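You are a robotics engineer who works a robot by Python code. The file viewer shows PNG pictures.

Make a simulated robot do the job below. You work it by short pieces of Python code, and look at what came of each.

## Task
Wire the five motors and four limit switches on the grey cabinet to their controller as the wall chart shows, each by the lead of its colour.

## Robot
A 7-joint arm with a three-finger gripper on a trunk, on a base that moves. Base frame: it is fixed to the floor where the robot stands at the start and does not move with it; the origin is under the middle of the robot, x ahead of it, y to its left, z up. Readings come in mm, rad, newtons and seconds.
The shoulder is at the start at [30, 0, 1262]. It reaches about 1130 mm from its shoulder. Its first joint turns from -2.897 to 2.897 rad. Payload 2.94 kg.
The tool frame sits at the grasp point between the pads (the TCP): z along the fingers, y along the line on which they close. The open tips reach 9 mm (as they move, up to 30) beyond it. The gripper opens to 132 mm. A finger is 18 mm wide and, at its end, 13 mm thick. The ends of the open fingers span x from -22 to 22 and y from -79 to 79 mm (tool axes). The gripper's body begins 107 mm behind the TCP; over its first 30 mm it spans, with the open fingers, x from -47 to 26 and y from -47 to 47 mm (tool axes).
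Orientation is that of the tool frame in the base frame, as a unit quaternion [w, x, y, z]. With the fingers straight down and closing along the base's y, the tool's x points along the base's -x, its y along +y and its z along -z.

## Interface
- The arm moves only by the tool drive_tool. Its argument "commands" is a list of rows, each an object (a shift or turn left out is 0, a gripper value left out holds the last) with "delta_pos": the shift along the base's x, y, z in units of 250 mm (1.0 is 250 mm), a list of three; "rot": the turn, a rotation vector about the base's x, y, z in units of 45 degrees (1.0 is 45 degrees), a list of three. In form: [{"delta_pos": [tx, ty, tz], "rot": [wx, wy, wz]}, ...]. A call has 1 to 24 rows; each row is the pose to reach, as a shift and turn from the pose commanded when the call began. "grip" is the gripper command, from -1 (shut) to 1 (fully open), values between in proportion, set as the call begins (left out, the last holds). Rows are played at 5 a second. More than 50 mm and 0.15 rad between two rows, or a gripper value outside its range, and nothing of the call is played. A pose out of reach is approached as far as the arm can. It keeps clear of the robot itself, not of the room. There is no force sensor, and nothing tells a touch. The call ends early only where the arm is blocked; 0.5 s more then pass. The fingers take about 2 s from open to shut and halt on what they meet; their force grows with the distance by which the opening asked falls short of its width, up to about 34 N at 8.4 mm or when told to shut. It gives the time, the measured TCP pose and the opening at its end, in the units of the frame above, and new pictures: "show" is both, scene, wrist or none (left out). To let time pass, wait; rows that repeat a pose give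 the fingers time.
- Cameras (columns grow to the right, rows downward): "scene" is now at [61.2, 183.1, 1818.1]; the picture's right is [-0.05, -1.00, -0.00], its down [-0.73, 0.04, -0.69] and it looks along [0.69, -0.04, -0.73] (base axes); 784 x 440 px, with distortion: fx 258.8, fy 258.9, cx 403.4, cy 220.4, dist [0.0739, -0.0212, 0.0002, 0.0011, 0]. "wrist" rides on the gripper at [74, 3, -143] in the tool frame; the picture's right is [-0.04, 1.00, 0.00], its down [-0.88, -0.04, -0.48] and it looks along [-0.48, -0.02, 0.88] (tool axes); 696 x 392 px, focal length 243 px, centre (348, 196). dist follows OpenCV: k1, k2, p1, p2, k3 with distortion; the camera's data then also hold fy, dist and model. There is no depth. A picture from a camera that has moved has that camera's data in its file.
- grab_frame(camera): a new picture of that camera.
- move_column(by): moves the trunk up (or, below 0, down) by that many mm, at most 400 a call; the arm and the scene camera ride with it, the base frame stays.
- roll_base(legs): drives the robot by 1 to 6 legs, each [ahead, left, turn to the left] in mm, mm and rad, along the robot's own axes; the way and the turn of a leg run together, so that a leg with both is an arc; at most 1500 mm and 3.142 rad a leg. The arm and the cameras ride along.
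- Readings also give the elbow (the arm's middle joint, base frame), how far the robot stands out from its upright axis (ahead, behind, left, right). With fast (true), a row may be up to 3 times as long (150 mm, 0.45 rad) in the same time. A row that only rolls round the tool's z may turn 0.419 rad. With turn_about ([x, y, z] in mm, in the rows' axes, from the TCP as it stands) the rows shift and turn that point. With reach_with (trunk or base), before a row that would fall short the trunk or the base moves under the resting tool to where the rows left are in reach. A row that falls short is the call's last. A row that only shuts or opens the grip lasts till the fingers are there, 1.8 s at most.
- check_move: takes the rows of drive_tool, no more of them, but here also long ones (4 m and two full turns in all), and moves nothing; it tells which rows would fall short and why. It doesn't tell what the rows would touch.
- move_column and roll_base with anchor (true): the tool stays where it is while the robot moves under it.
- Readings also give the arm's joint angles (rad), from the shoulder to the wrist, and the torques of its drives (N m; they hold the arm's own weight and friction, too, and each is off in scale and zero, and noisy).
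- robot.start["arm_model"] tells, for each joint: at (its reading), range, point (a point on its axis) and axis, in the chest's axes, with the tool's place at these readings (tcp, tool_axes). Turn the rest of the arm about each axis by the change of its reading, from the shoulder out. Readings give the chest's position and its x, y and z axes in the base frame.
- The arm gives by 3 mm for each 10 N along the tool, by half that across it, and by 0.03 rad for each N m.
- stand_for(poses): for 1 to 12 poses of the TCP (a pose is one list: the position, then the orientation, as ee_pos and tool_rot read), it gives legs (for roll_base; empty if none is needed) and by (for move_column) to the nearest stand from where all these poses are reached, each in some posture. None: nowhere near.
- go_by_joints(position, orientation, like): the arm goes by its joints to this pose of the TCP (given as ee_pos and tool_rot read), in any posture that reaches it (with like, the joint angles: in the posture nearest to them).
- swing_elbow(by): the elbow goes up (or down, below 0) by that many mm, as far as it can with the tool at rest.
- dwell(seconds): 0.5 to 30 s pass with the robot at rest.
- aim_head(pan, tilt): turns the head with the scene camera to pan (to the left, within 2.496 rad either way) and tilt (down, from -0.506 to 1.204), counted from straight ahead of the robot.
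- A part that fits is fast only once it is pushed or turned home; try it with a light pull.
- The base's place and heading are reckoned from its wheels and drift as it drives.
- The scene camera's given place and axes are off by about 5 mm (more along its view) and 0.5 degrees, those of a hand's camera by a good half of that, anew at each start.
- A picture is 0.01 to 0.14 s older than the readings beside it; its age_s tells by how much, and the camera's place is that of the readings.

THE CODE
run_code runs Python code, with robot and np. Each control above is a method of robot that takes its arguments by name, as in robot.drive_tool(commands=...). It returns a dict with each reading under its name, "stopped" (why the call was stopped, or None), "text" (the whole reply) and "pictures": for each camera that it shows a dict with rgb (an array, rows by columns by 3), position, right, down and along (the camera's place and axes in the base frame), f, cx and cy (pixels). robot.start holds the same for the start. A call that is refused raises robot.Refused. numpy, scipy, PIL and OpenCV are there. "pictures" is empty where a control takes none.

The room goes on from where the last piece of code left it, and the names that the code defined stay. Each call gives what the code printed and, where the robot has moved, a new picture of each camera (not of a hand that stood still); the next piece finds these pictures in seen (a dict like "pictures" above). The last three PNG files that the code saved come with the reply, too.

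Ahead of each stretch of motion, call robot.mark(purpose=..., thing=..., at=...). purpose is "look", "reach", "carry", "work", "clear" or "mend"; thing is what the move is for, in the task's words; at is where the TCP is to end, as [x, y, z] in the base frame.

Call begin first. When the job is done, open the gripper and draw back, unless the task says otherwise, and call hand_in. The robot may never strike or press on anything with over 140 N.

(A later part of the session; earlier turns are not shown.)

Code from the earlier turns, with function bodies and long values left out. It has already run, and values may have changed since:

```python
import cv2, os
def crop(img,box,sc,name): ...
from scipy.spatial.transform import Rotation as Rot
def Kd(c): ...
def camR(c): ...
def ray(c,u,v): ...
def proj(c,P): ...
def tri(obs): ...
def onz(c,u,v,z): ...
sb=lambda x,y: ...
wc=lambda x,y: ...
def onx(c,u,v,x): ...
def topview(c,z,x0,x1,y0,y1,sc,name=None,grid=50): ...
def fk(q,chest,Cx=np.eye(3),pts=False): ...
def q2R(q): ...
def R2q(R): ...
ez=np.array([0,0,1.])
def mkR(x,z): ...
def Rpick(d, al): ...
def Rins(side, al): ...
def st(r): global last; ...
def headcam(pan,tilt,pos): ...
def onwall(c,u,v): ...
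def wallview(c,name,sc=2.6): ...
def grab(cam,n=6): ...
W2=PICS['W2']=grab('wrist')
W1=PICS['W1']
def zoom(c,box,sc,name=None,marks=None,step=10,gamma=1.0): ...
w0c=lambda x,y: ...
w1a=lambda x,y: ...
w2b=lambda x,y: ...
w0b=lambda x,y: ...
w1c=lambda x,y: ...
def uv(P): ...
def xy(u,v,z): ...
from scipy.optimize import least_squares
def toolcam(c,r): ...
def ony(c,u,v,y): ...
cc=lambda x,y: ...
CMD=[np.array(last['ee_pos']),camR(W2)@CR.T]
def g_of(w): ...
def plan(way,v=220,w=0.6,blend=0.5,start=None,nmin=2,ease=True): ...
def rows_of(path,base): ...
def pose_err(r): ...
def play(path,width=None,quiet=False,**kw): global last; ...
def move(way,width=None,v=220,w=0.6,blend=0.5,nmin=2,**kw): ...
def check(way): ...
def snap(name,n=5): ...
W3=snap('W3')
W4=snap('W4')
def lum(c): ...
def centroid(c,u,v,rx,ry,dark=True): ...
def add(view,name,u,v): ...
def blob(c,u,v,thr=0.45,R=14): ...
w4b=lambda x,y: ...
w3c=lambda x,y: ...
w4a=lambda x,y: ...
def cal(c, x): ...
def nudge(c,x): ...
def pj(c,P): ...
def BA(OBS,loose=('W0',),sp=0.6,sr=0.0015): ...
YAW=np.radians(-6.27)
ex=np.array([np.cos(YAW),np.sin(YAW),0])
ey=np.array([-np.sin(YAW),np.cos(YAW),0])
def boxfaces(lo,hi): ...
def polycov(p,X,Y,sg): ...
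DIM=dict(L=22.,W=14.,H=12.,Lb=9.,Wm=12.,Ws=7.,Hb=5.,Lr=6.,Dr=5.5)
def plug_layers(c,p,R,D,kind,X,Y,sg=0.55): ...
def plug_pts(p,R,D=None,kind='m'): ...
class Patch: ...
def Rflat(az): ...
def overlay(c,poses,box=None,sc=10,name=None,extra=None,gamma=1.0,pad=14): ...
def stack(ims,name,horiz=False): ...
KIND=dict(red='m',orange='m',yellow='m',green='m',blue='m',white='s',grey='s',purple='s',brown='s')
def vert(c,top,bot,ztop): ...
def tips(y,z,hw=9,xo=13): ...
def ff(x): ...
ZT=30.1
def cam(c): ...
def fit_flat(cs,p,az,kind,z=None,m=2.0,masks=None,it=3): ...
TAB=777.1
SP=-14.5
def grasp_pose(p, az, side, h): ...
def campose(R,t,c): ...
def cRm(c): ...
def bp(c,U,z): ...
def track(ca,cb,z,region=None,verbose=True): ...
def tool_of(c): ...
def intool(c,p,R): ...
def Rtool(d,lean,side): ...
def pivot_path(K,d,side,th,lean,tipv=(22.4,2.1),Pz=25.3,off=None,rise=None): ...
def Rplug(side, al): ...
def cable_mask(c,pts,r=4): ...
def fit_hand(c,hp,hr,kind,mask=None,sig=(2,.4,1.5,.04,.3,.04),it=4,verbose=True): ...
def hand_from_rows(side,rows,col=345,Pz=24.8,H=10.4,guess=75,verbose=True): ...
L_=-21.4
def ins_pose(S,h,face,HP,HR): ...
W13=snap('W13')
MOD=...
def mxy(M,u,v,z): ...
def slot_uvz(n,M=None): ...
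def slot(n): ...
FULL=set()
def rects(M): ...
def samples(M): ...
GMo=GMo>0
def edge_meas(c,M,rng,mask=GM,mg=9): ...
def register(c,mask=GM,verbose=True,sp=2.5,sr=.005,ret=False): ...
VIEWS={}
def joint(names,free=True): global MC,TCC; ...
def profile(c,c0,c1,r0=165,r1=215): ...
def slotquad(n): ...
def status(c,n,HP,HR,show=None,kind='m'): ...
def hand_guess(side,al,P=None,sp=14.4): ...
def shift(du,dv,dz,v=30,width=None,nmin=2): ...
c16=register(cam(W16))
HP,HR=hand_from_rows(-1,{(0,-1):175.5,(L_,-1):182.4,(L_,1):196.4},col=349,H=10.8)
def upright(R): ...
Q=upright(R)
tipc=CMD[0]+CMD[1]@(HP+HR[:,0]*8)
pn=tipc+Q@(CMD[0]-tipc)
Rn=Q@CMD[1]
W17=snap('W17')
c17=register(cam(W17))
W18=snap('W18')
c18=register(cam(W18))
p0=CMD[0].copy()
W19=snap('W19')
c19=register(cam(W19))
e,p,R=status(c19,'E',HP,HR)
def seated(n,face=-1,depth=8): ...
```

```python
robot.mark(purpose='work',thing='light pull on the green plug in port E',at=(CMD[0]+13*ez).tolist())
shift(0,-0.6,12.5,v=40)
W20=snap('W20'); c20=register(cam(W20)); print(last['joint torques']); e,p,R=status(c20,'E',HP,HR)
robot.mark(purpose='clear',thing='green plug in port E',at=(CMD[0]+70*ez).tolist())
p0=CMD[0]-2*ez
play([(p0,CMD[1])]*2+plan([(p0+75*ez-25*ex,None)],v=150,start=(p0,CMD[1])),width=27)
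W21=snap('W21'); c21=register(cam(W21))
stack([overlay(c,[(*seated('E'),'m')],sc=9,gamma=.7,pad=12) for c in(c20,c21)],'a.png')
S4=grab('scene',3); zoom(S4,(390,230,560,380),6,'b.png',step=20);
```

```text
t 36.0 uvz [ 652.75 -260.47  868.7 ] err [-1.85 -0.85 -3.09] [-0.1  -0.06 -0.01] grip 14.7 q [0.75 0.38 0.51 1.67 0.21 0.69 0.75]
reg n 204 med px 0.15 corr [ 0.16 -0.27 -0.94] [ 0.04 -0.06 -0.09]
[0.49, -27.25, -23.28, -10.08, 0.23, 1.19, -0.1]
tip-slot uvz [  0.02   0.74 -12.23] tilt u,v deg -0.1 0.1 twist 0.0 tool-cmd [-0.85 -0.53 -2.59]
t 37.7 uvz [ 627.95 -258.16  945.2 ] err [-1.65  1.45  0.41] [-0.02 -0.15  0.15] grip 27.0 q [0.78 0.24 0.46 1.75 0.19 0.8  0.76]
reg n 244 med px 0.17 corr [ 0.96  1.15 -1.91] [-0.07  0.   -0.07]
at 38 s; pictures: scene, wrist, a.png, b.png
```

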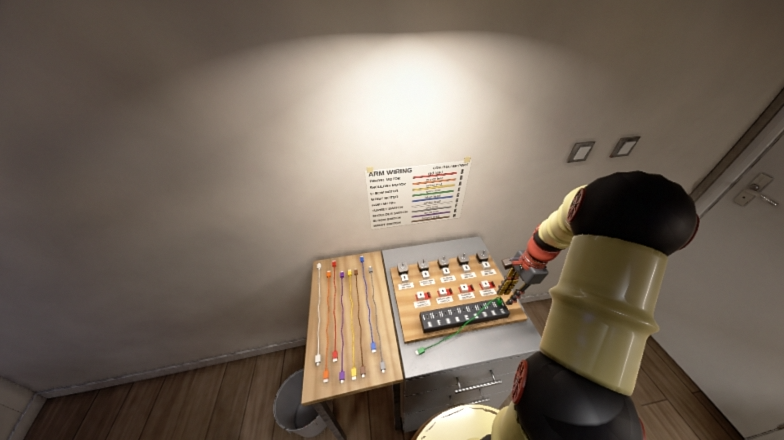

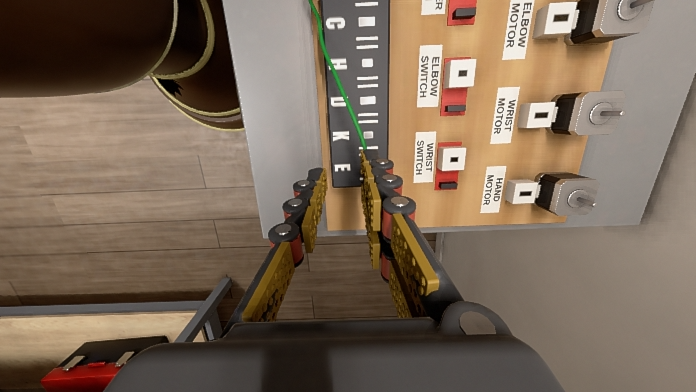

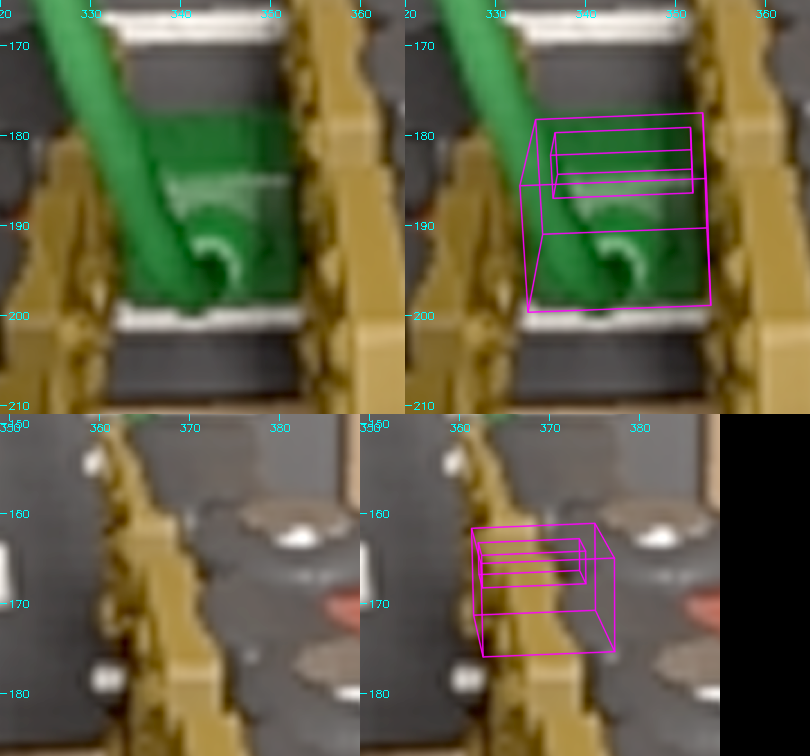

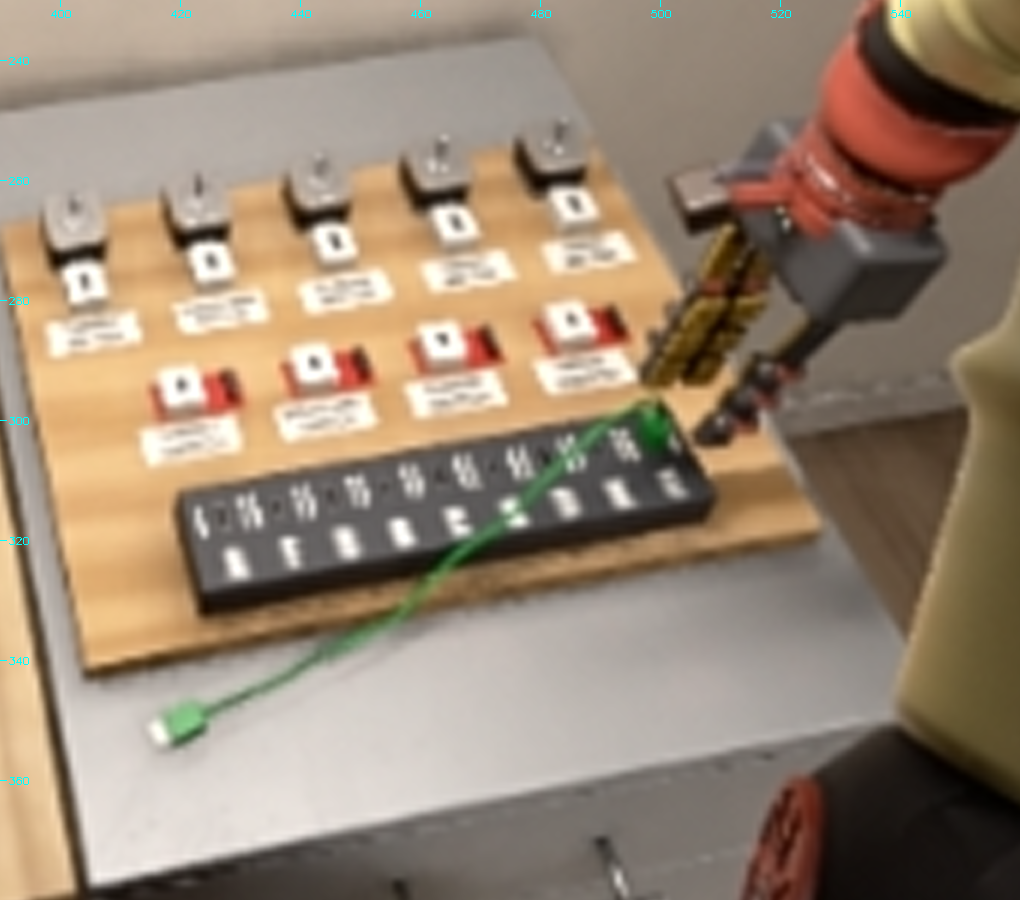

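```python
FULL.add('E')
c13=register(cam(W13));c4=nudge(cam(W4),VIEWS['W4'][1]*0); c3=register(cam(W3)); c2=register(cam(W2),GMo)
def motor_polys(n,zt,uc=885.3,h=21.15,ch=4.5):
    v=slot_uvz(n)[1]; a=np.array([(-h,-h+ch),(-h,h-ch),(-h+ch,h),(h-ch,h),(h,h-ch),(h,-h+ch),(h-ch,-h),(-h+ch,-h)]); return [mxy(MOD,uc+a[:,0],v+a[:,1],z) for z in(zt,)]
def draw(c,box,sc,polys,gamma=1):
    im=zoom(c,box,sc,gamma=gamma)
    for P in polys: cv2.polylines(im,[((pj(c,P)-box[:2])*sc*16).round().astype('i4')],True,(255,0,255),1,cv2.LINE_AA,4)
    return im
po=[p for n in('M1','M2','M3','M4','M5') for p in motor_polys(n,839)]
stack([draw(c13,(520,70,680,150),7,po),draw(c3,(155,165,380,245),5,po),draw(c4,(20,5,260,135),4,po)],'a.png')
```

```text
reg n 223 med px 0.16 corr [ 0.8  -0.37  0.38] [-0.07 -0.02 -0.05]
reg n 237 med px 0.15 corr [-0.32  0.02 -0.58] [-0.01 -0.12  0.07]
reg n 387 med px 0.13 corr [ 0.   -0.05 -0.57] [-0.03  0.05  0.02]
at 38 s; pictures: a.png
```

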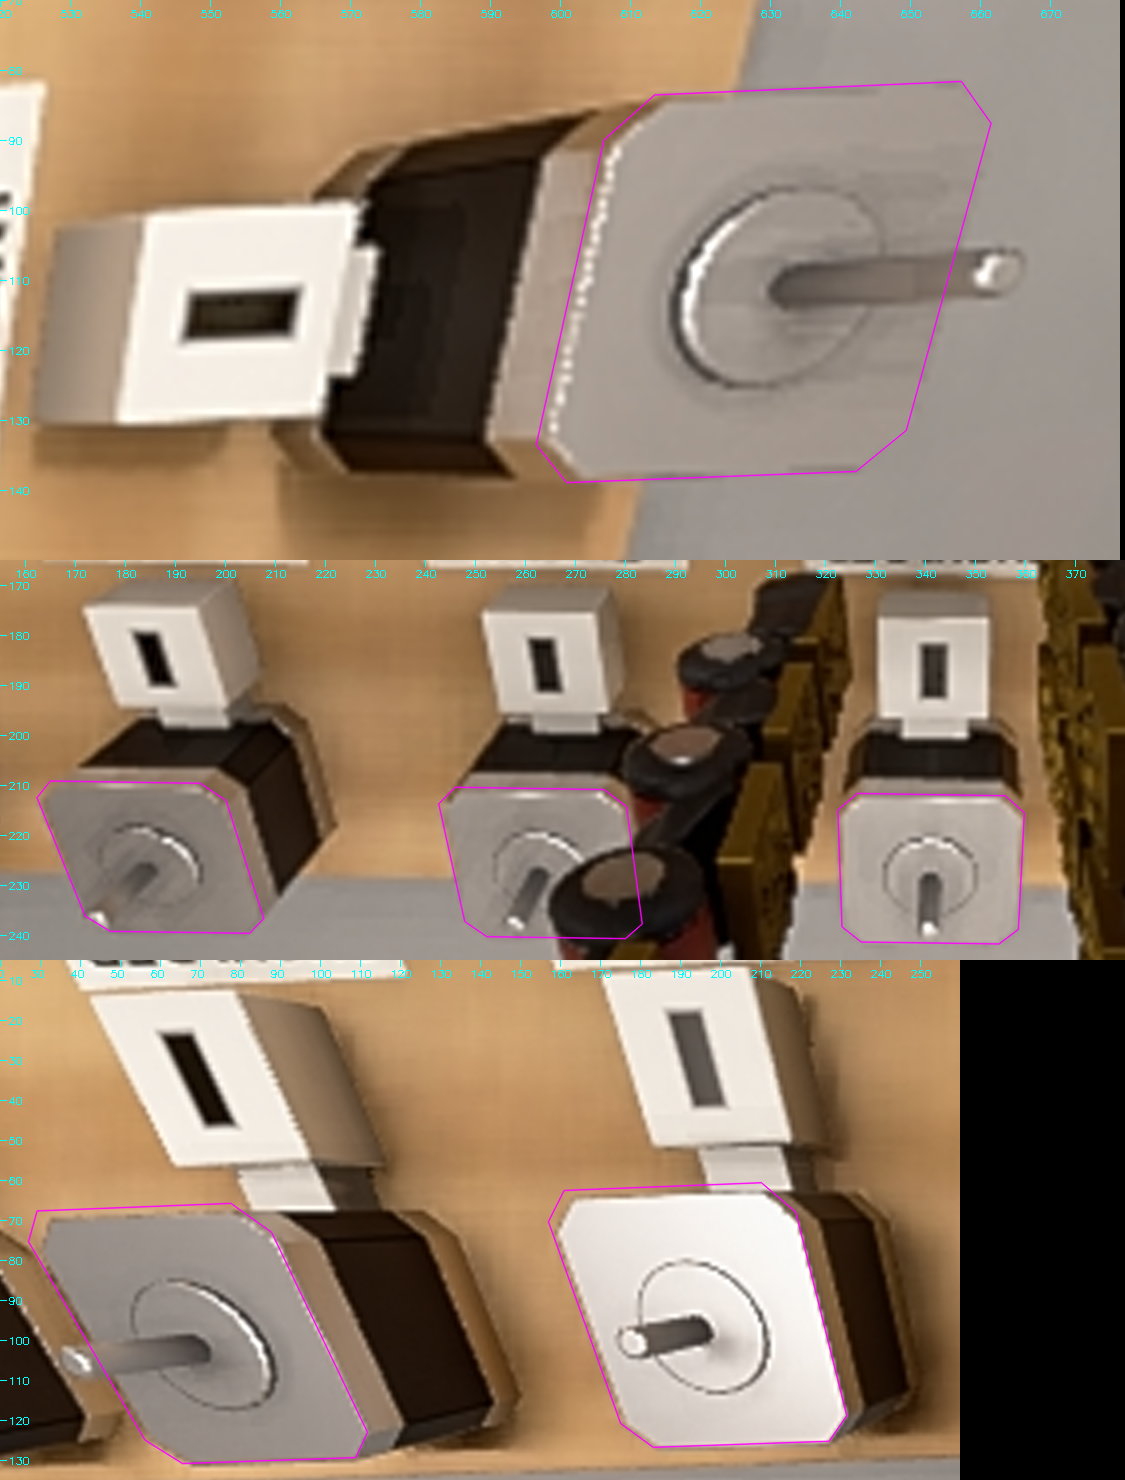

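```python
def scal(c,x):
    R=camR(c); R2=R@Rot.from_rotvec(x[:3]).as_matrix(); d=dict(c); d.update(position=np.array(c['position'])+R@x[3:6],right=R2[:,0],down=R2[:,1],along=R2[:,2]); return d
s4=lambda x,y:(390+x/6,230+y/6)
ob={'M1':(85,285),'M2':(212,262),'M3':(334,243),'M4':(455,222),'M5':(574,203),'S1':(181,386),'S2':(314,363),'S3':(443,340),'S4':(572,319),'A':(222,516),'F':(277,505)}
P=np.array([slot(k) for k in ob]+[xy(601,104,797.6),xy(601,-355,797.6)]);U=np.array([s4(*v) for v in ob.values()]+[s4(87,668),s4(820,520)])
so=least_squares(lambda x:np.r_[(proj(scal(S4,x),P)-U).ravel()/.3,x[:3]/.012,x[3:]/6],np.zeros(6),x_scale='jac'); SC=so.x; print(np.degrees(SC[:3]),SC[3:],np.abs(so.fun).max())
cs=scal(S4,SC); a=onz(cs,*s4(168,728),TAB+8); b=onz(cs,*s4(203,715),TAB+8); print(uv(a),uv(b)); az=np.arctan2(*(a-b)[[1,0]]); print(np.degrees(az-YAW))
ZTOUCH=807.6
def grasp_pose(p,az,side,h):
    d=Rflat(az)[:,0]; q=p+d*(SP-6.5); q[2]=p[2]-5.4+h+ZT; return q,mkR(side*d,-ez)
TAB=778.0; pg=np.r_[a[:2],TAB+5.4]; azg=az
g,Rg=grasp_pose(pg,azg,1,28)
robot.mark(purpose='reach',thing='free plug of the green lead',at=grasp_pose(pg,azg,1,0)[0].tolist())
way=[(g+70*ez,Rg),(g,Rg)]; check(way); move(way,width=24)
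W22=snap('W22'); c22=register(cam(W22)); pg,azg=fit_flat([c22],pg,azg,'m',z=TAB+5.4); print(uv(pg),np.degrees(azg-YAW),intool(c22,pg,Rflat(azg))[0])
overlay(c22,[(pg,Rflat(azg),'m')],sc=8,pad=22,name='a.png',gamma=.8);
```

```text
[-0.39  0.56  0.34] [  1.2    4.05 -10.61] 1.7675916971689805
[565.04  64.43 785.1 ] [567.8   43.23 785.1 ]
97.4285302104429
every row is in reach
t 41.1 uvz [565.92  44.57 836.3 ] err [-1.83  0.96  0.2 ] [-0.04  0.32 -0.02] grip 24.0 q [ 0.05  0.09  0.7   2.1  -0.01  0.25  1.5 ]
reg n 149 med px 0.21 corr [1.49 1.5  1.03] [-0.08  0.15 -0.13]
[563.37  64.97 783.4 ] 103.09603676971867 [19.17  0.45 52.98]
at 41 s; pictures: scene, wrist, a.png
```

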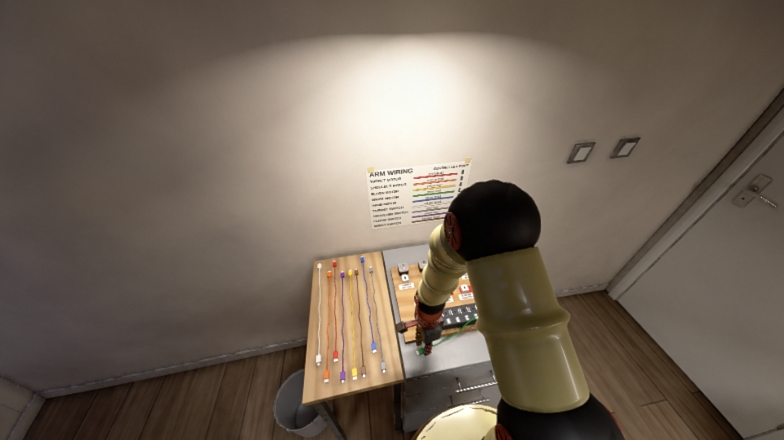

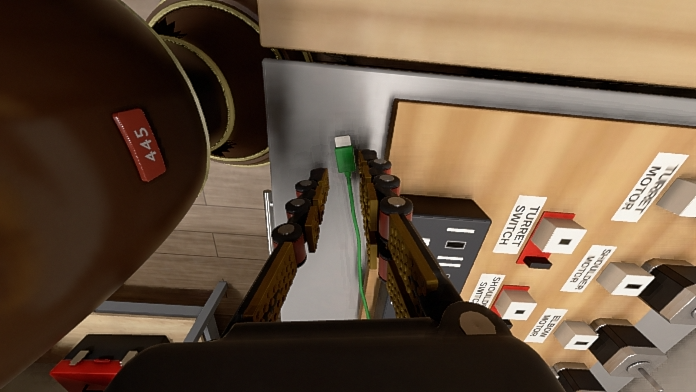

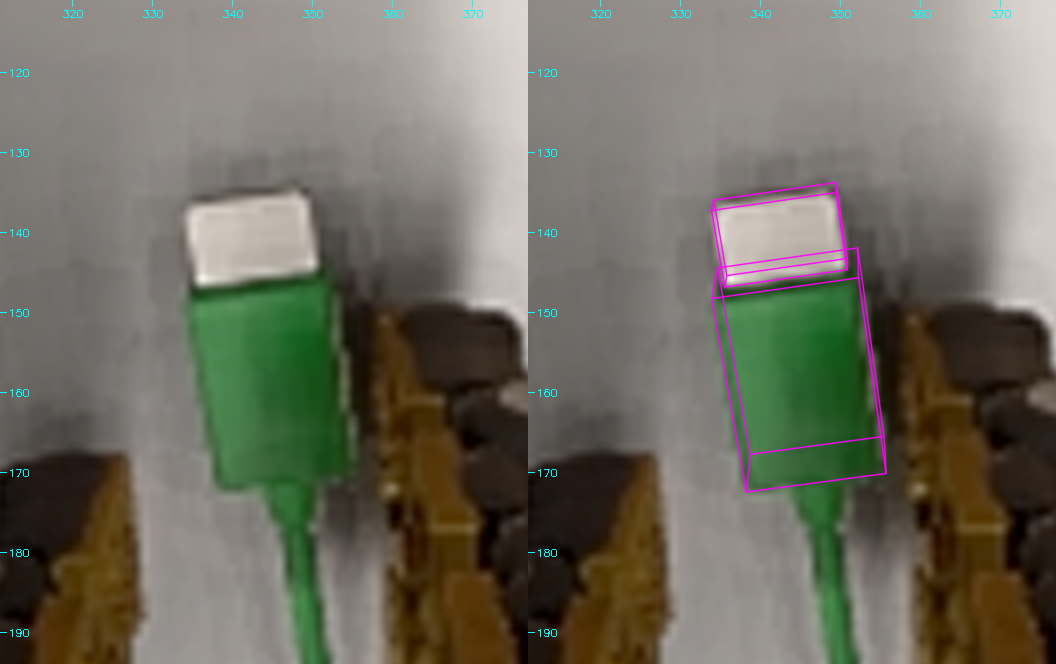

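```python
c1=register(cam(W1),GMo,verbose=False)
zoom(W22,(250,35,300,75),12,'b.png',step=5)
print('cab FL',uv(tri([(c1,470+659/5,99/5),(c22,263,58.8)])[0]),'table FR',uv(tri([(c1,470+690/5,100/5),(c22,262.2,45.5)])[0]),'board FL',uv(tri([(c1,470+490/5,492/5),(c22,396.5,98.5)])[0]))
for n,(u,v) in dict(red=(1013,344),orange=(960,366),purple=(947,311),brown=(949,251)).items():
    p,az=fit_flat([c3,c4],xy(u,v,783),YAW,KIND[n]); print(n,uv(p))
```

```text
cab FL [499.13 122.32 774.55] table FR [499.08 130.77 774.82] board FL [599.2  105.68 797.16]
red [1012.62  344.57  782.7 ]
orange [959.42 366.91 782.33]
purple [946.57 311.37 782.26]
brown [948.49 252.12 782.16]
at 41 s; pictures: b.png
```

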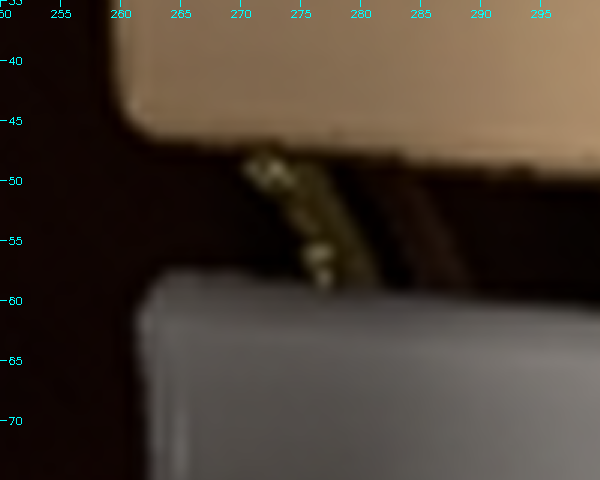

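```python
TAB=777.0; PZ=TAB+5.4
pg,azg=fit_flat([c22],pg,azg,'m',z=PZ)
def goto_true(c,p,R,**kw):
    """move so that the true tool (as seen by the registered picture c) comes to p,R"""
    t,Rt=tool_of(c); return (p+CMD[0]-t, R@Rt.T@CMD[1])
g,Rg=grasp_pose(pg,azg,1,1.3); Rg=Rflat(np.radians(-2))@Rg; print('true-cmd',uv(tool_of(c22)[0]-CMD[0]))
g,Rg=goto_true(c22,g,Rg)
move([(g+12*ez,Rg),(g,Rg)],width=20.5,v=50,w=.4)
W23=snap('W23'); c23=register(cam(W23)); p,az=fit_flat([c23],pg,azg,'m',z=PZ); print(uv(p),np.degrees(az-YAW),intool(c23,p,Rflat(az))[0],'tool',uv(tool_of(c23)[0]),last['joint torques'])
overlay(c23,[(p,Rflat(az),'m')],sc=8,pad=22,name='a.png',gamma=.8);
```

```text
true-cmd [-1.94  2.46  0.32]
t 42.4 uvz [568.61  41.15 808.5 ] err [-1.47 -0.6   0.42] [-0.26  0.24 -0.28] grip 20.2 q [0.06 0.15 0.73 2.07 0.01 0.18 1.41]
reg n 123 med px 0.20 corr [1.07 2.01 0.79] [-0.02  0.18 -0.19]
[563.    64.76 782.4 ] 102.82966265798339 [21.89 -1.79 28.18] tool [568.86  43.61 810.59] [1.05, -16.28, -16.92, -5.39, 0.06, 0.05, -0.2]
at 42 s; pictures: scene, wrist, a.png
```

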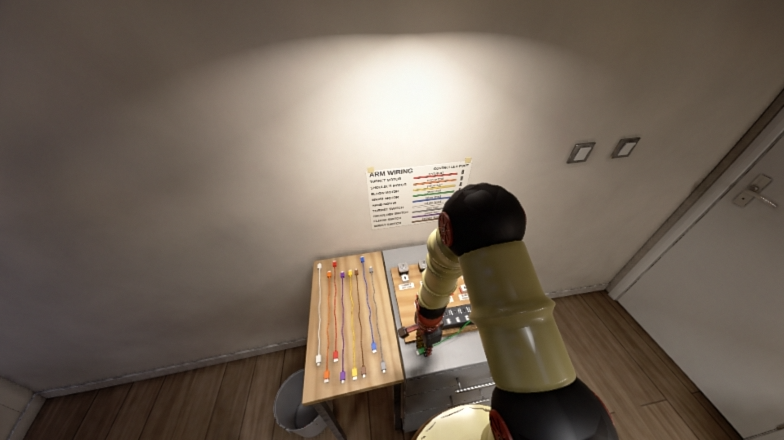

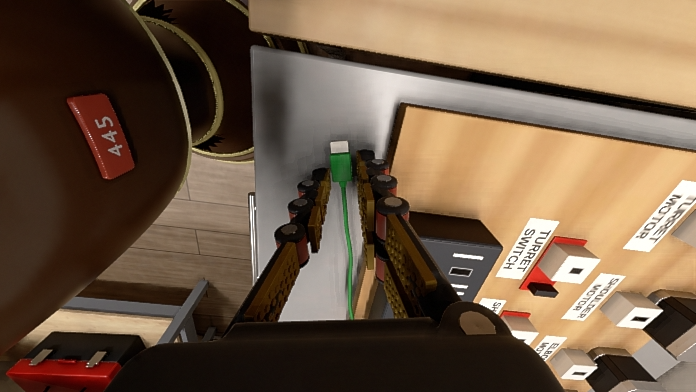

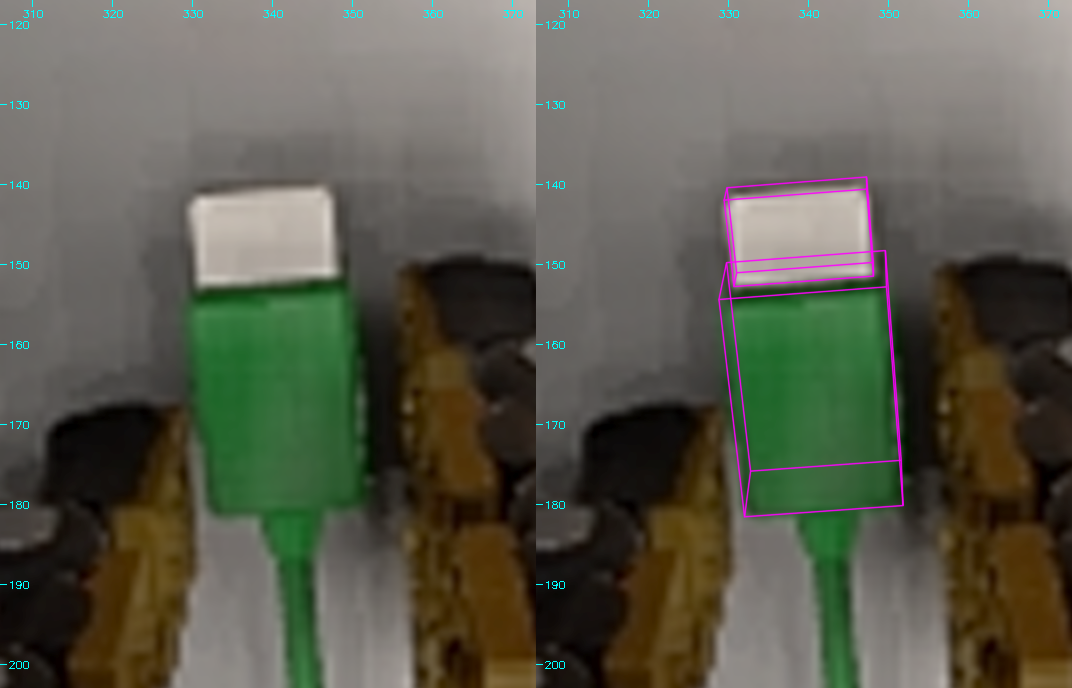

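```python
p0=CMD[0]-1.6*ez-0.8*ex
play([(p0,CMD[1])]*3,width=11.5)
W24=snap('W24'); c24=register(cam(W24)); p,az=fit_flat([c24],p,az,'m',z=PZ); HP,HR=intool(c24,p,Rflat(az)); print(uv(p),np.degrees(az-YAW),HP,'tool',uv(tool_of(c24)[0]),last['joint torques'])
profile(W24,339,347,135,195)
overlay(c24,[(p,Rflat(az),'m')],sc=8,pad=16,name='a.png',gamma=.8);
```

```text
t 43.0 uvz [567.56  42.44 808.9 ] err [-1.72  0.69  2.42] [-0.22  0.49  0.05] grip 15.1 q [0.06 0.15 0.73 2.07 0.   0.19 1.42]
reg n 121 med px 0.18 corr [2.29 2.52 0.56] [-0.2   0.21 -0.14]
[563.12  64.85 782.4 ] 103.11117977423284 [21.98 -0.17 26.83] tool [567.62  43.37 809.25] [0.62, -14.81, -16.38, -6.9, 0.13, -0.78, -0.3]
edges col 343.0: 139.4(34) 141.1(127) 142.7(18) 151.1(33) 152.5(194) 154.6(46) 156.8(12) 186.4(12)
at 43 s; pictures: scene, wrist, a.png
```

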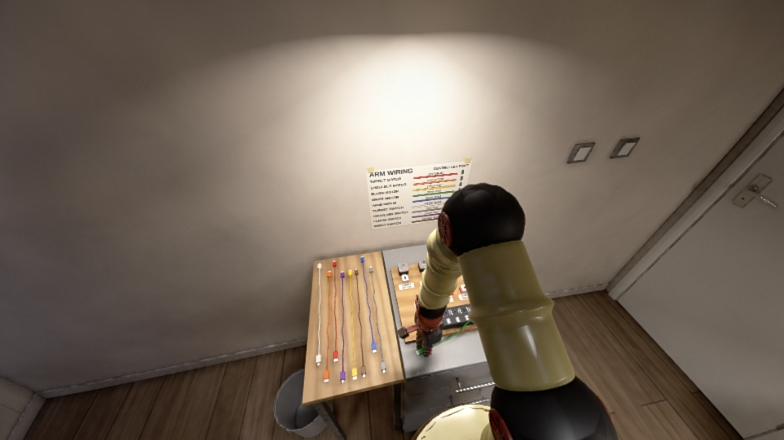

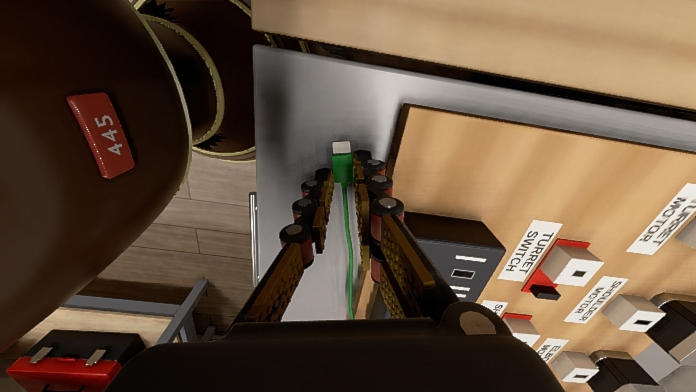

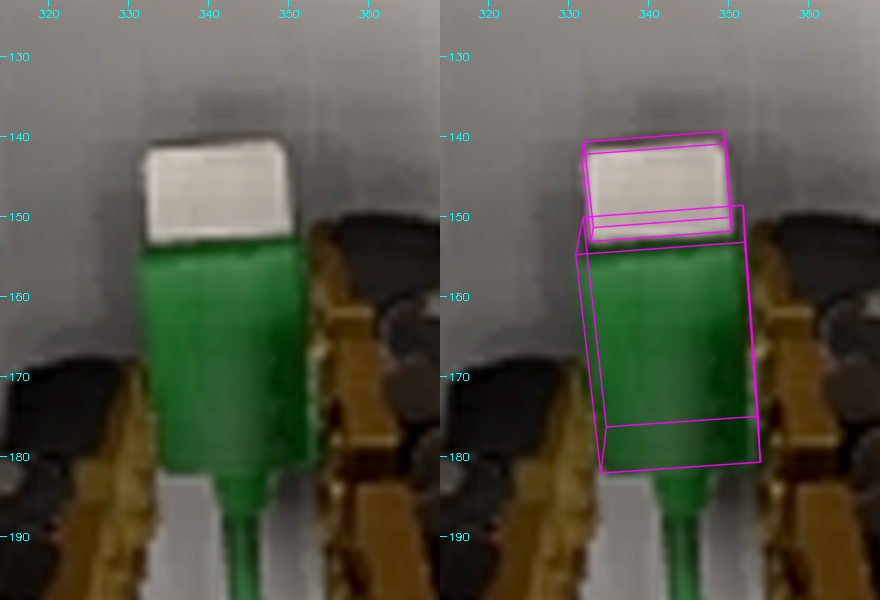

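```python
HP=np.array([21.5,0,25.3]); HR=Rplug(1,0); tipT=HP+HR@np.array([8,0,2.1])
OFF=np.array([-1.2,0.3,0.6])
Rp=Rtool(ey,35,1); u,v,z=slot_uvz('M4'); Kp=xy(u-5,v-13,z-4.5)
pre=Kp-6*ey-Rp@tipT-OFF
robot.mark(purpose='carry',thing='green lead to the wrist motor',at=pre.tolist())
way=[(CMD[0]+110*ez-10*ex,None),(pre+75*ez-8*ey-25*ex,Rp),(pre,Rp)]
check(way); move(way,v=190,w=0.7)
W25=snap('W25'); c25=register(cam(W25)); t,Rt=tool_of(c25)
def blockquad(n):
    u,v,z=slot_uvz(n); return mxy(MOD,u+np.array([-13,13,13,-13.]),v+np.array([-13,-13,13,13.]),z)
print('tip corner - K',uv(t+Rt@tipT-Kp),'true-cmd',uv(t-CMD[0]))
overlay(c25,[(t+Rt@HP,Rt@HR,'m')],sc=6,pad=30,name='a.png',gamma=.8,extra=[blockquad('M4')]);
```

```text
every row is in reach
t 47.7 uvz [ 839.39 -246.    850.6 ] err [-0.67  0.29  2.91] [ 0.03  0.39 -0.06] grip 15.1 q [ 0.29  0.6   0.59  1.3  -0.94  0.77  2.12]
reg n 141 med px 0.20 corr [ 1.45  2.22 -3.18] [-0.09  0.4  -0.07]
tip corner - K [-0.08 -4.38 -0.71] true-cmd [-0.9   1.81 -0.1 ]
at 48 s; pictures: scene, wrist, a.png
```

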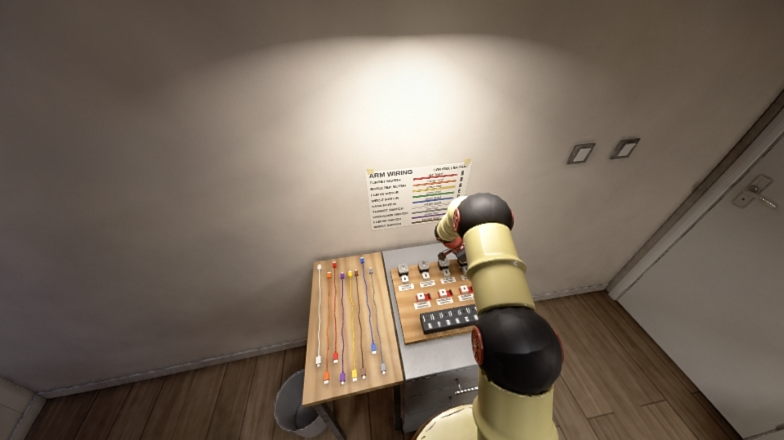

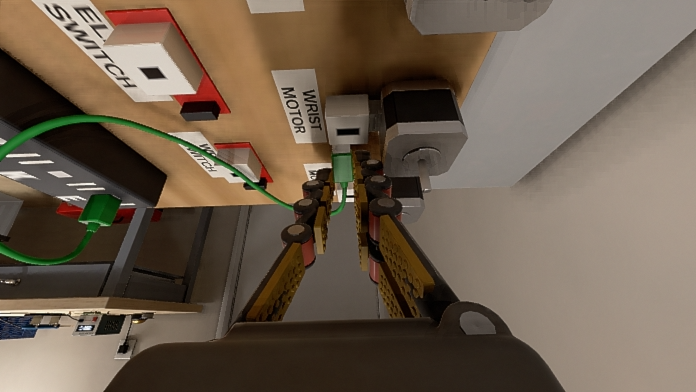

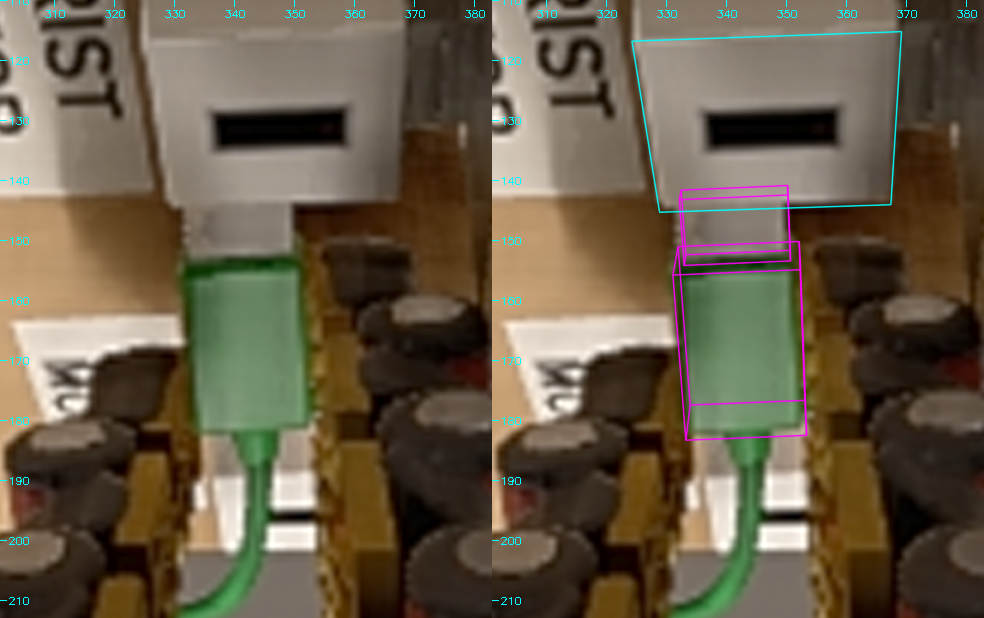

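```python
def swing(K,d,side,off,lean1=8,over=1.5,tipv=(22.8,2.1),n=8,lean0=35):
    TH=np.linspace(lean0,90,n); LE=np.linspace(lean0,lean1,n); PP=pivot_path(K,d,side,TH,LE,tipv=tipv,off=off)
    PP=[(p+d*over*(0.4+0.6*i/(n-1)),R) for i,(p,R) in enumerate(PP)]
    return [((CMD[0]+PP[0][0])/2,CMD[1])]+PP
PP=swing(Kp,ey,1,np.array(xy(-1,1.3,0.8)))
robot.mark(purpose='work',thing='green plug, swung upright in the grip',at=PP[-1][0].tolist())
play(PP)
W26=snap('W26'); c26=register(cam(W26)); print(last['joint torques']); profile(W26,337,339,160,215);profile(W26,347,350,160,215)
t,Rt=tool_of(c26); hp,hr=hand_guess(1,82)
overlay(c26,[(t+Rt@hp,Rt@hr,'m')],box=(318,150,372,215),sc=10,name='a.png',gamma=.7,extra=[blockquad('M4')]);
```

```text
t 49.9 uvz [ 837.92 -234.49  861.1 ] err [-1.91 -0.41  0.77] [-0.21  0.11 -0.08] grip 15.1 q [ 0.45  0.62  0.44  1.33 -0.21  0.7   1.39]
reg n 182 med px 0.15 corr [ 1.48  0.52 -0.9 ] [-0.21  0.1   0.  ]
[-4.17, -29.3, -24.69, -12.12, 0.55, -0.13, -0.16]
edges col 338.0: 161.1(22) 167.2(22) 168.5(52) 169.8(15) 172.4(24) 182.3(33) 195.3(18) 199.4(17) 208.5(23) 210.2(23)
edges col 348.5: 160.8(23) 167.5(36) 172.7(14) 180.2(26) 181.5(74) 182.8(23) 207.6(39)
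at 50 s; pictures: scene, wrist, a.png
```

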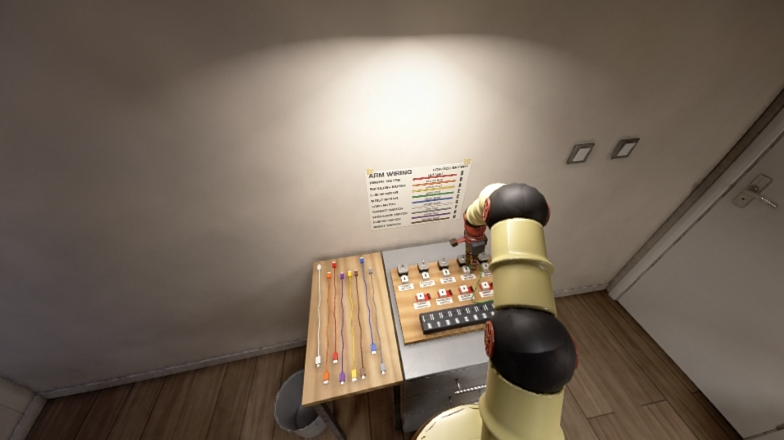

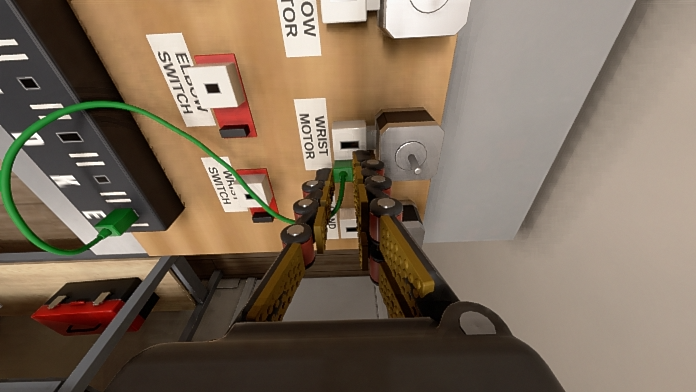

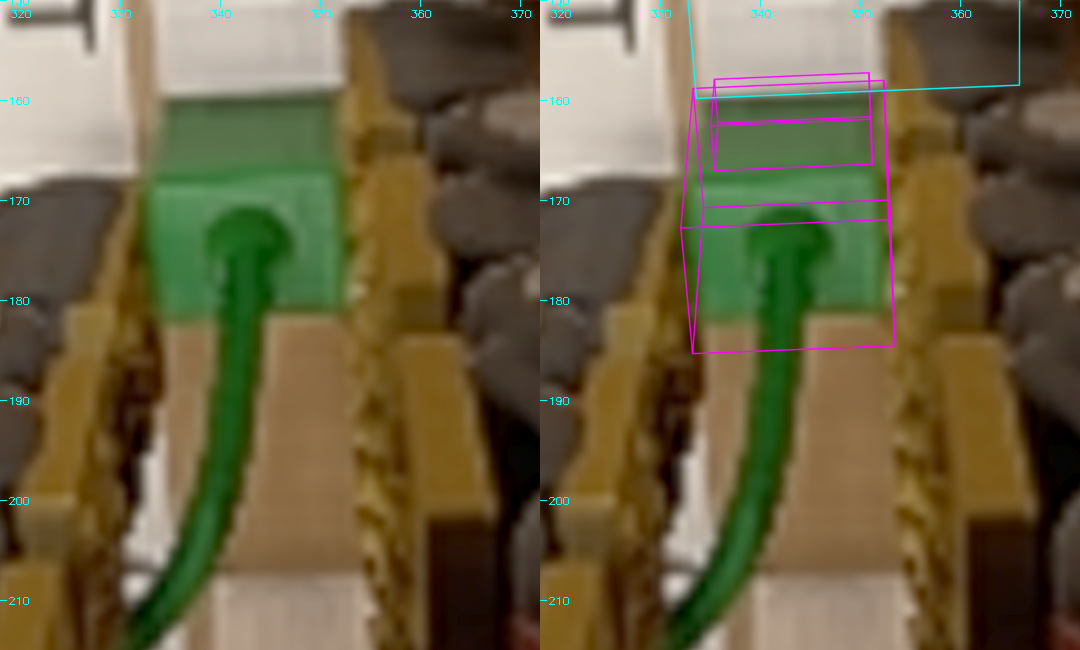

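```python
HP,HR=hand_from_rows(1,{(0,1):159.2,(L_,1):167.4,(L_,-1):181.5},col=348,H=10.8,guess=90,Pz=25.3)
t,Rt=tool_of(c26); print('tip corner-K',uv(t+Rt@(HP+HR@[8,0,2.1])-Kp),'body corner-K',uv(t+Rt@(HP+HR@[0,0,5.4])-Kp),'tool-cmd',uv(t-CMD[0]))
robot.mark(purpose='carry',thing='green lead into the wrist motor socket',at=(CMD[0]+13*ey+5*ex).tolist())
move([(CMD[0]+20*ez-2*ey,None),(CMD[0]+22*ez+4*ex+9*ey,None)],v=50)
W27=snap('W27'); c27=register(cam(W27)); print(last['joint torques']); profile(W27,337,339,150,200);profile(W27,347,350,150,200)
status(c27,'M4',HP,HR);t,Rt=tool_of(c27)
overlay(c27,[(t+Rt@HP,Rt@HR,'m')],box=(318,135,372,200),sc=10,name='a.png',gamma=.7,extra=[blockquad('M4'),slotquad('M4')]);
```

```text
P x,z, swing [ 6.86 25.34 93.86] res [-0.   -0.05  0.09  0.06  0.45] tip [ 5.35  0.   47.69]
tip corner-K [-0.59 -4.07 -0.71] body corner-K [-0.57  0.84  6.42] tool-cmd [-1.5   0.29 -0.26]
t 51.6 uvz [ 842.3  -223.95  882.4 ] err [-1.53  1.13  0.07] [ 0.04 -0.12 -0.06] grip 15.1 q [ 0.43  0.59  0.43  1.34 -0.2   0.74  1.39]
reg n 214 med px 0.16 corr [ 1.03  2.16 -1.37] [-0.21  0.13  0.16]
[0.51, -28.81, -24.87, -11.96, -0.19, -0.03, -0.32]
edges col 338.0: 152.2(13) 154.6(13) 158.6(85) 167.1(29) 168.5(51) 169.9(14) 172.5(30) 182.0(47) 194.7(14)
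edges col 348.5: 155.1(15) 156.2(26) 157.6(149) 159.5(27) 166.3(26) 167.5(56) 168.8(18) 172.8(15) 177.3(12) 179.9(20) 181.5(89) 182.8(18)
tip-slot uvz [-1.29 -8.32 17.65] tilt u,v deg -0.1 -12.0 twist -0.0 tool-cmd [-1.41  1.82  0.16]
at 52 s; pictures: scene, wrist, a.png
```

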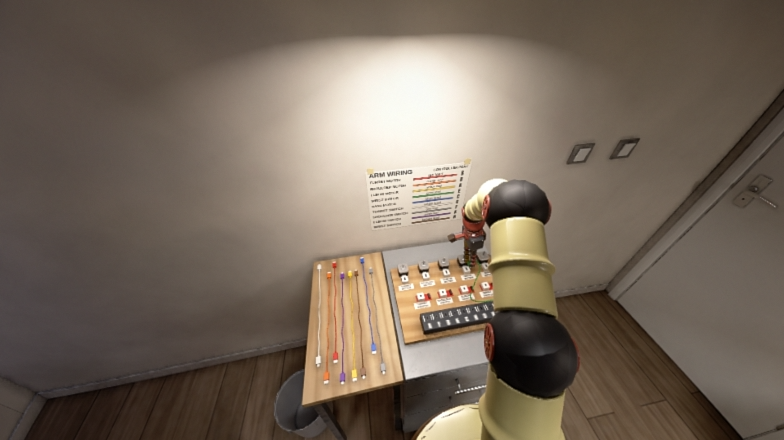

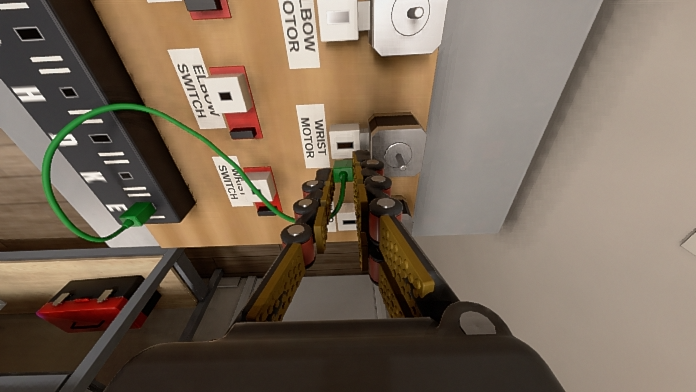

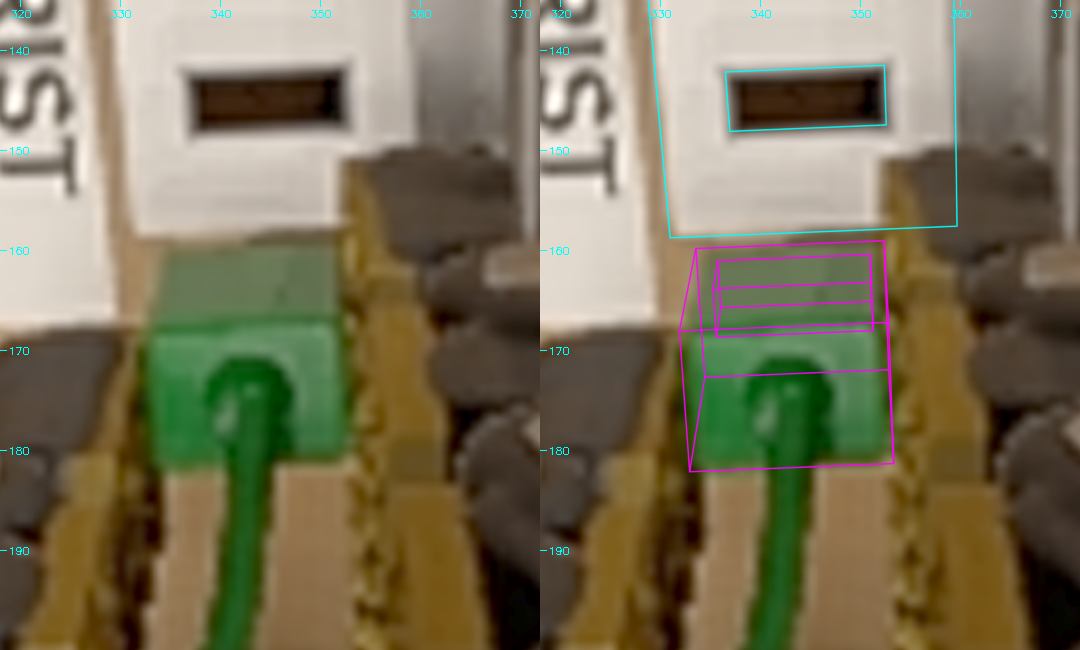

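```python
HP,HR=hand_from_rows(1,{(0,1):159.3,(L_,1):167.4,(L_,-1):181.5},col=348.5,H=10.8,guess=90,Pz=27.6)
g,Rg=ins_pose(slot('M4'),6,1,HP,HR); g,Rg=goto_true(c27,g+0.5*ey*0,Rg)
move([(g,Rg)],width=0,v=40,w=.3,nmin=5)
W28=snap('W28'); c28=register(cam(W28)); print(last['joint torques']); profile(W28,336,338,150,200);profile(W28,347,350,150,200)
status(c28,'M4',HP,HR);t,Rt=tool_of(c28)
overlay(c28,[(t+Rt@HP,Rt@HR,'m')],box=(318,135,372,195),sc=10,name='a.png',gamma=.7,extra=[blockquad('M4'),slotquad('M4')]);
```

```text
P x,z, swing [ 5.93 27.54 93.73] res [ 0.07  0.29 -0.37 -0.08  0.14] tip [ 4.47  0.   49.9 ]
t 53.1 uvz [ 843.33 -226.95  873.1 ] err [-1.75 -0.99  0.9 ] [-0.03  0.27 -0.15] grip 14.8 q [0.51 0.66 0.39 1.28 0.08 0.83 1.11]
reg n 231 med px 0.16 corr [ 0.45  1.83 -0.23] [-0.7   0.09  0.08]
[-0.46, -31.04, -25.38, -12.2, 0.07, 0.03, -0.26]
edges col 337.0: 152.4(20) 153.8(13) 155.6(158) 159.5(44) 160.7(18) 166.6(16) 168.4(39) 169.9(12) 174.1(15) 175.6(13) 182.0(60) 183.8(14)
edges col 348.5: 152.2(13) 153.4(17) 155.4(195) 159.2(82) 160.8(21) 166.0(15) 167.4(72) 168.7(45) 173.2(14) 180.5(44) 181.7(28)
tip-slot uvz [-0.24 -2.05  6.75] tilt u,v deg -0.3 -0.4 twist 0.0 tool-cmd [-1.38  0.13  0.97]
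at 53 s; pictures: scene, wrist, a.png
```

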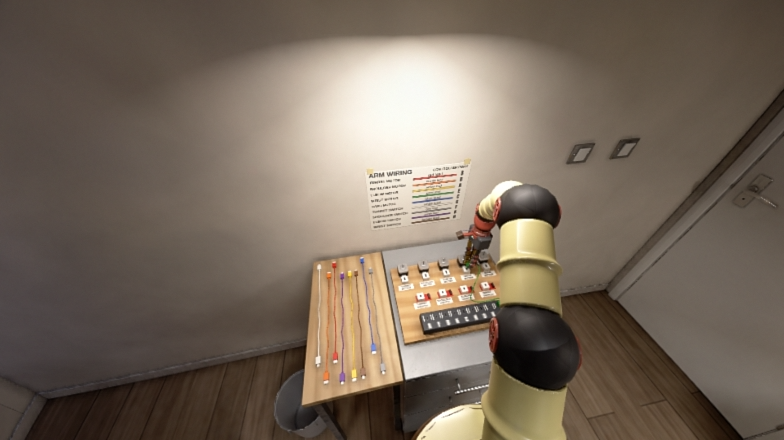

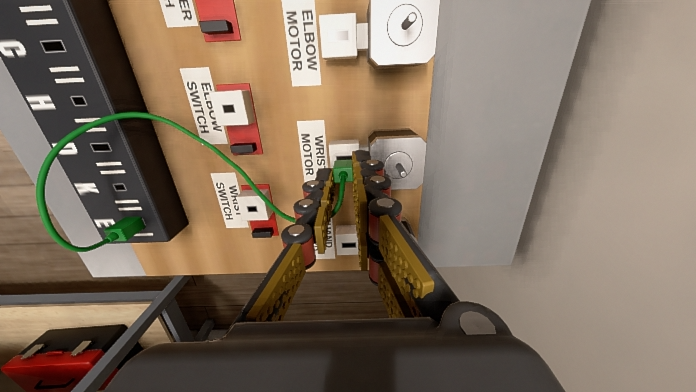

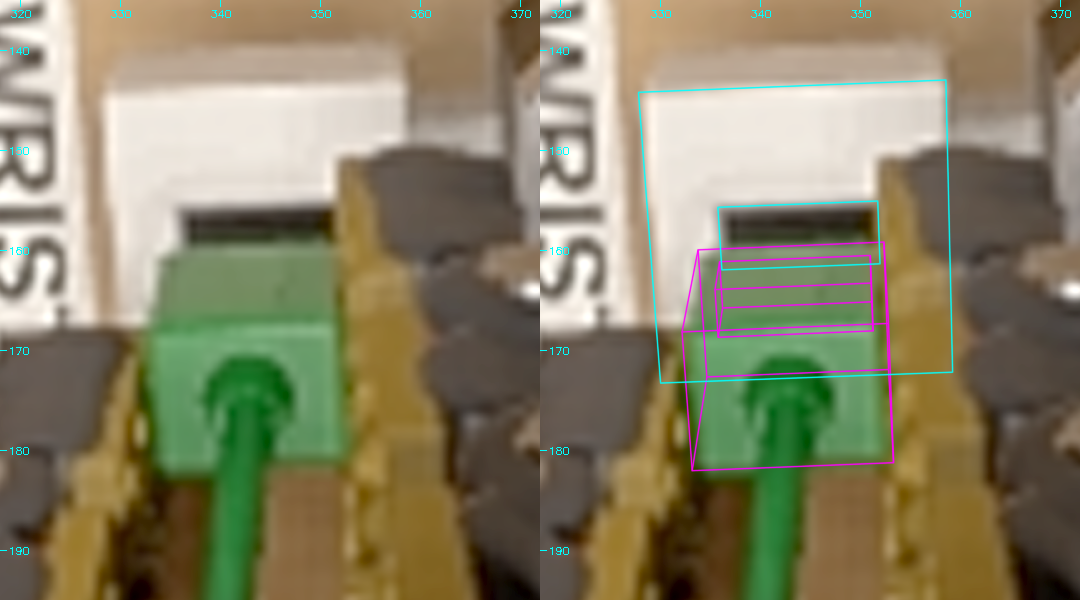

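```python
e,p,R=status(c28,'M4',HP,HR)
shift(-e[0],-e[1]*.85,1.5-e[2])
W29=snap('W29'); c29=register(cam(W29)); print(last['joint torques']); profile(W29,347,350,150,200)
e,p,R=status(c29,'M4',HP,HR)
```

```text
tip-slot uvz [-0.24 -2.05  6.75] tilt u,v deg -0.3 -0.4 twist 0.0 tool-cmd [-1.38  0.13  0.97]
t 53.6 uvz [ 843.74 -223.39  869.1 ] err [-1.58  0.83  2.15] [-0.03  0.27 -0.15] grip 15.4 q [0.51 0.67 0.4  1.27 0.08 0.83 1.11]
reg n 229 med px 0.16 corr [ 1.43 -0.91  0.18] [-0.13  0.13 -0.  ]
[-1.29, -30.31, -24.22, -12.1, 0.45, -0.05, -0.19]
edges col 348.5: 150.9(12) 155.4(16) 158.3(129) 167.3(84) 168.7(64) 172.7(13) 180.4(32) 181.6(31)
tip-slot uvz [ 0.4  -0.24  3.06] tilt u,v deg -0.3 0.1 twist -0.0 tool-cmd [-0.99 -0.22  2.46]
at 54 s; pictures: scene, wrist
```

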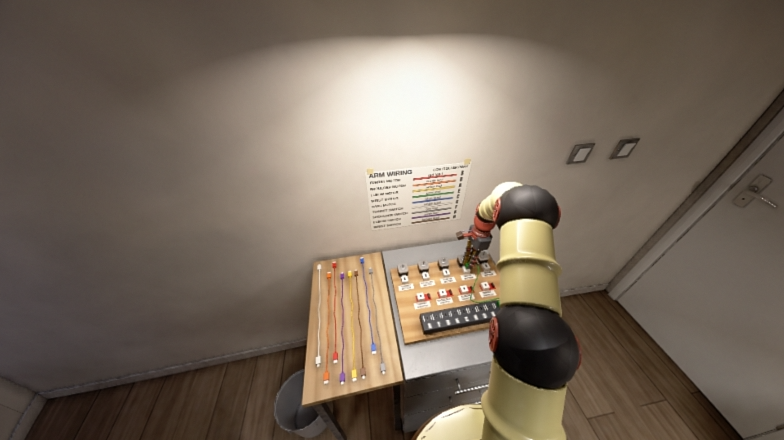

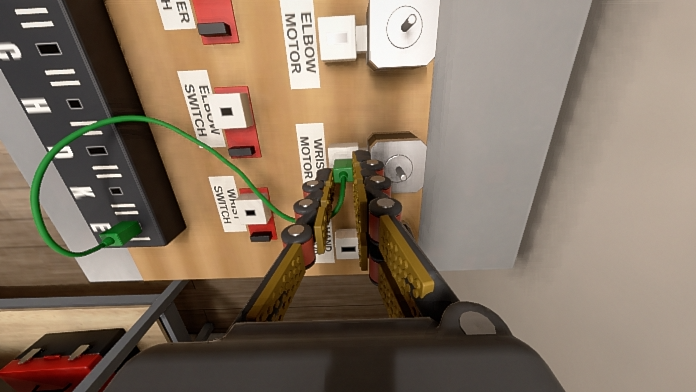

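```python
t,Rt=tool_of(c29)
stack([draw(c,(320,125,430,205),8,motor_polys('M4',838.7,886.0)+[blockquad('M4')],gamma=.7) for c in(c28,c29)],'a.png')
for c in(c28,c29):
    t,Rt=tool_of(c); print([uv(t+Rt@np.array(p)) for p in[(22,20.4,29.5),(-22,20.4,29.5)]])
print(motor_polys('M4',838.7,886.0)[0]@ex)
```

```text
[array([ 863.95, -202.17,  844.88]), array([ 863.94, -246.1 ,  842.34])]
[array([ 864.6 , -200.55,  841.33]), array([ 864.55, -244.46,  838.42])]
[864.66 864.72 869.23 902.53 907.02 906.96 902.45 869.15]
at 54 s; pictures: a.png
```

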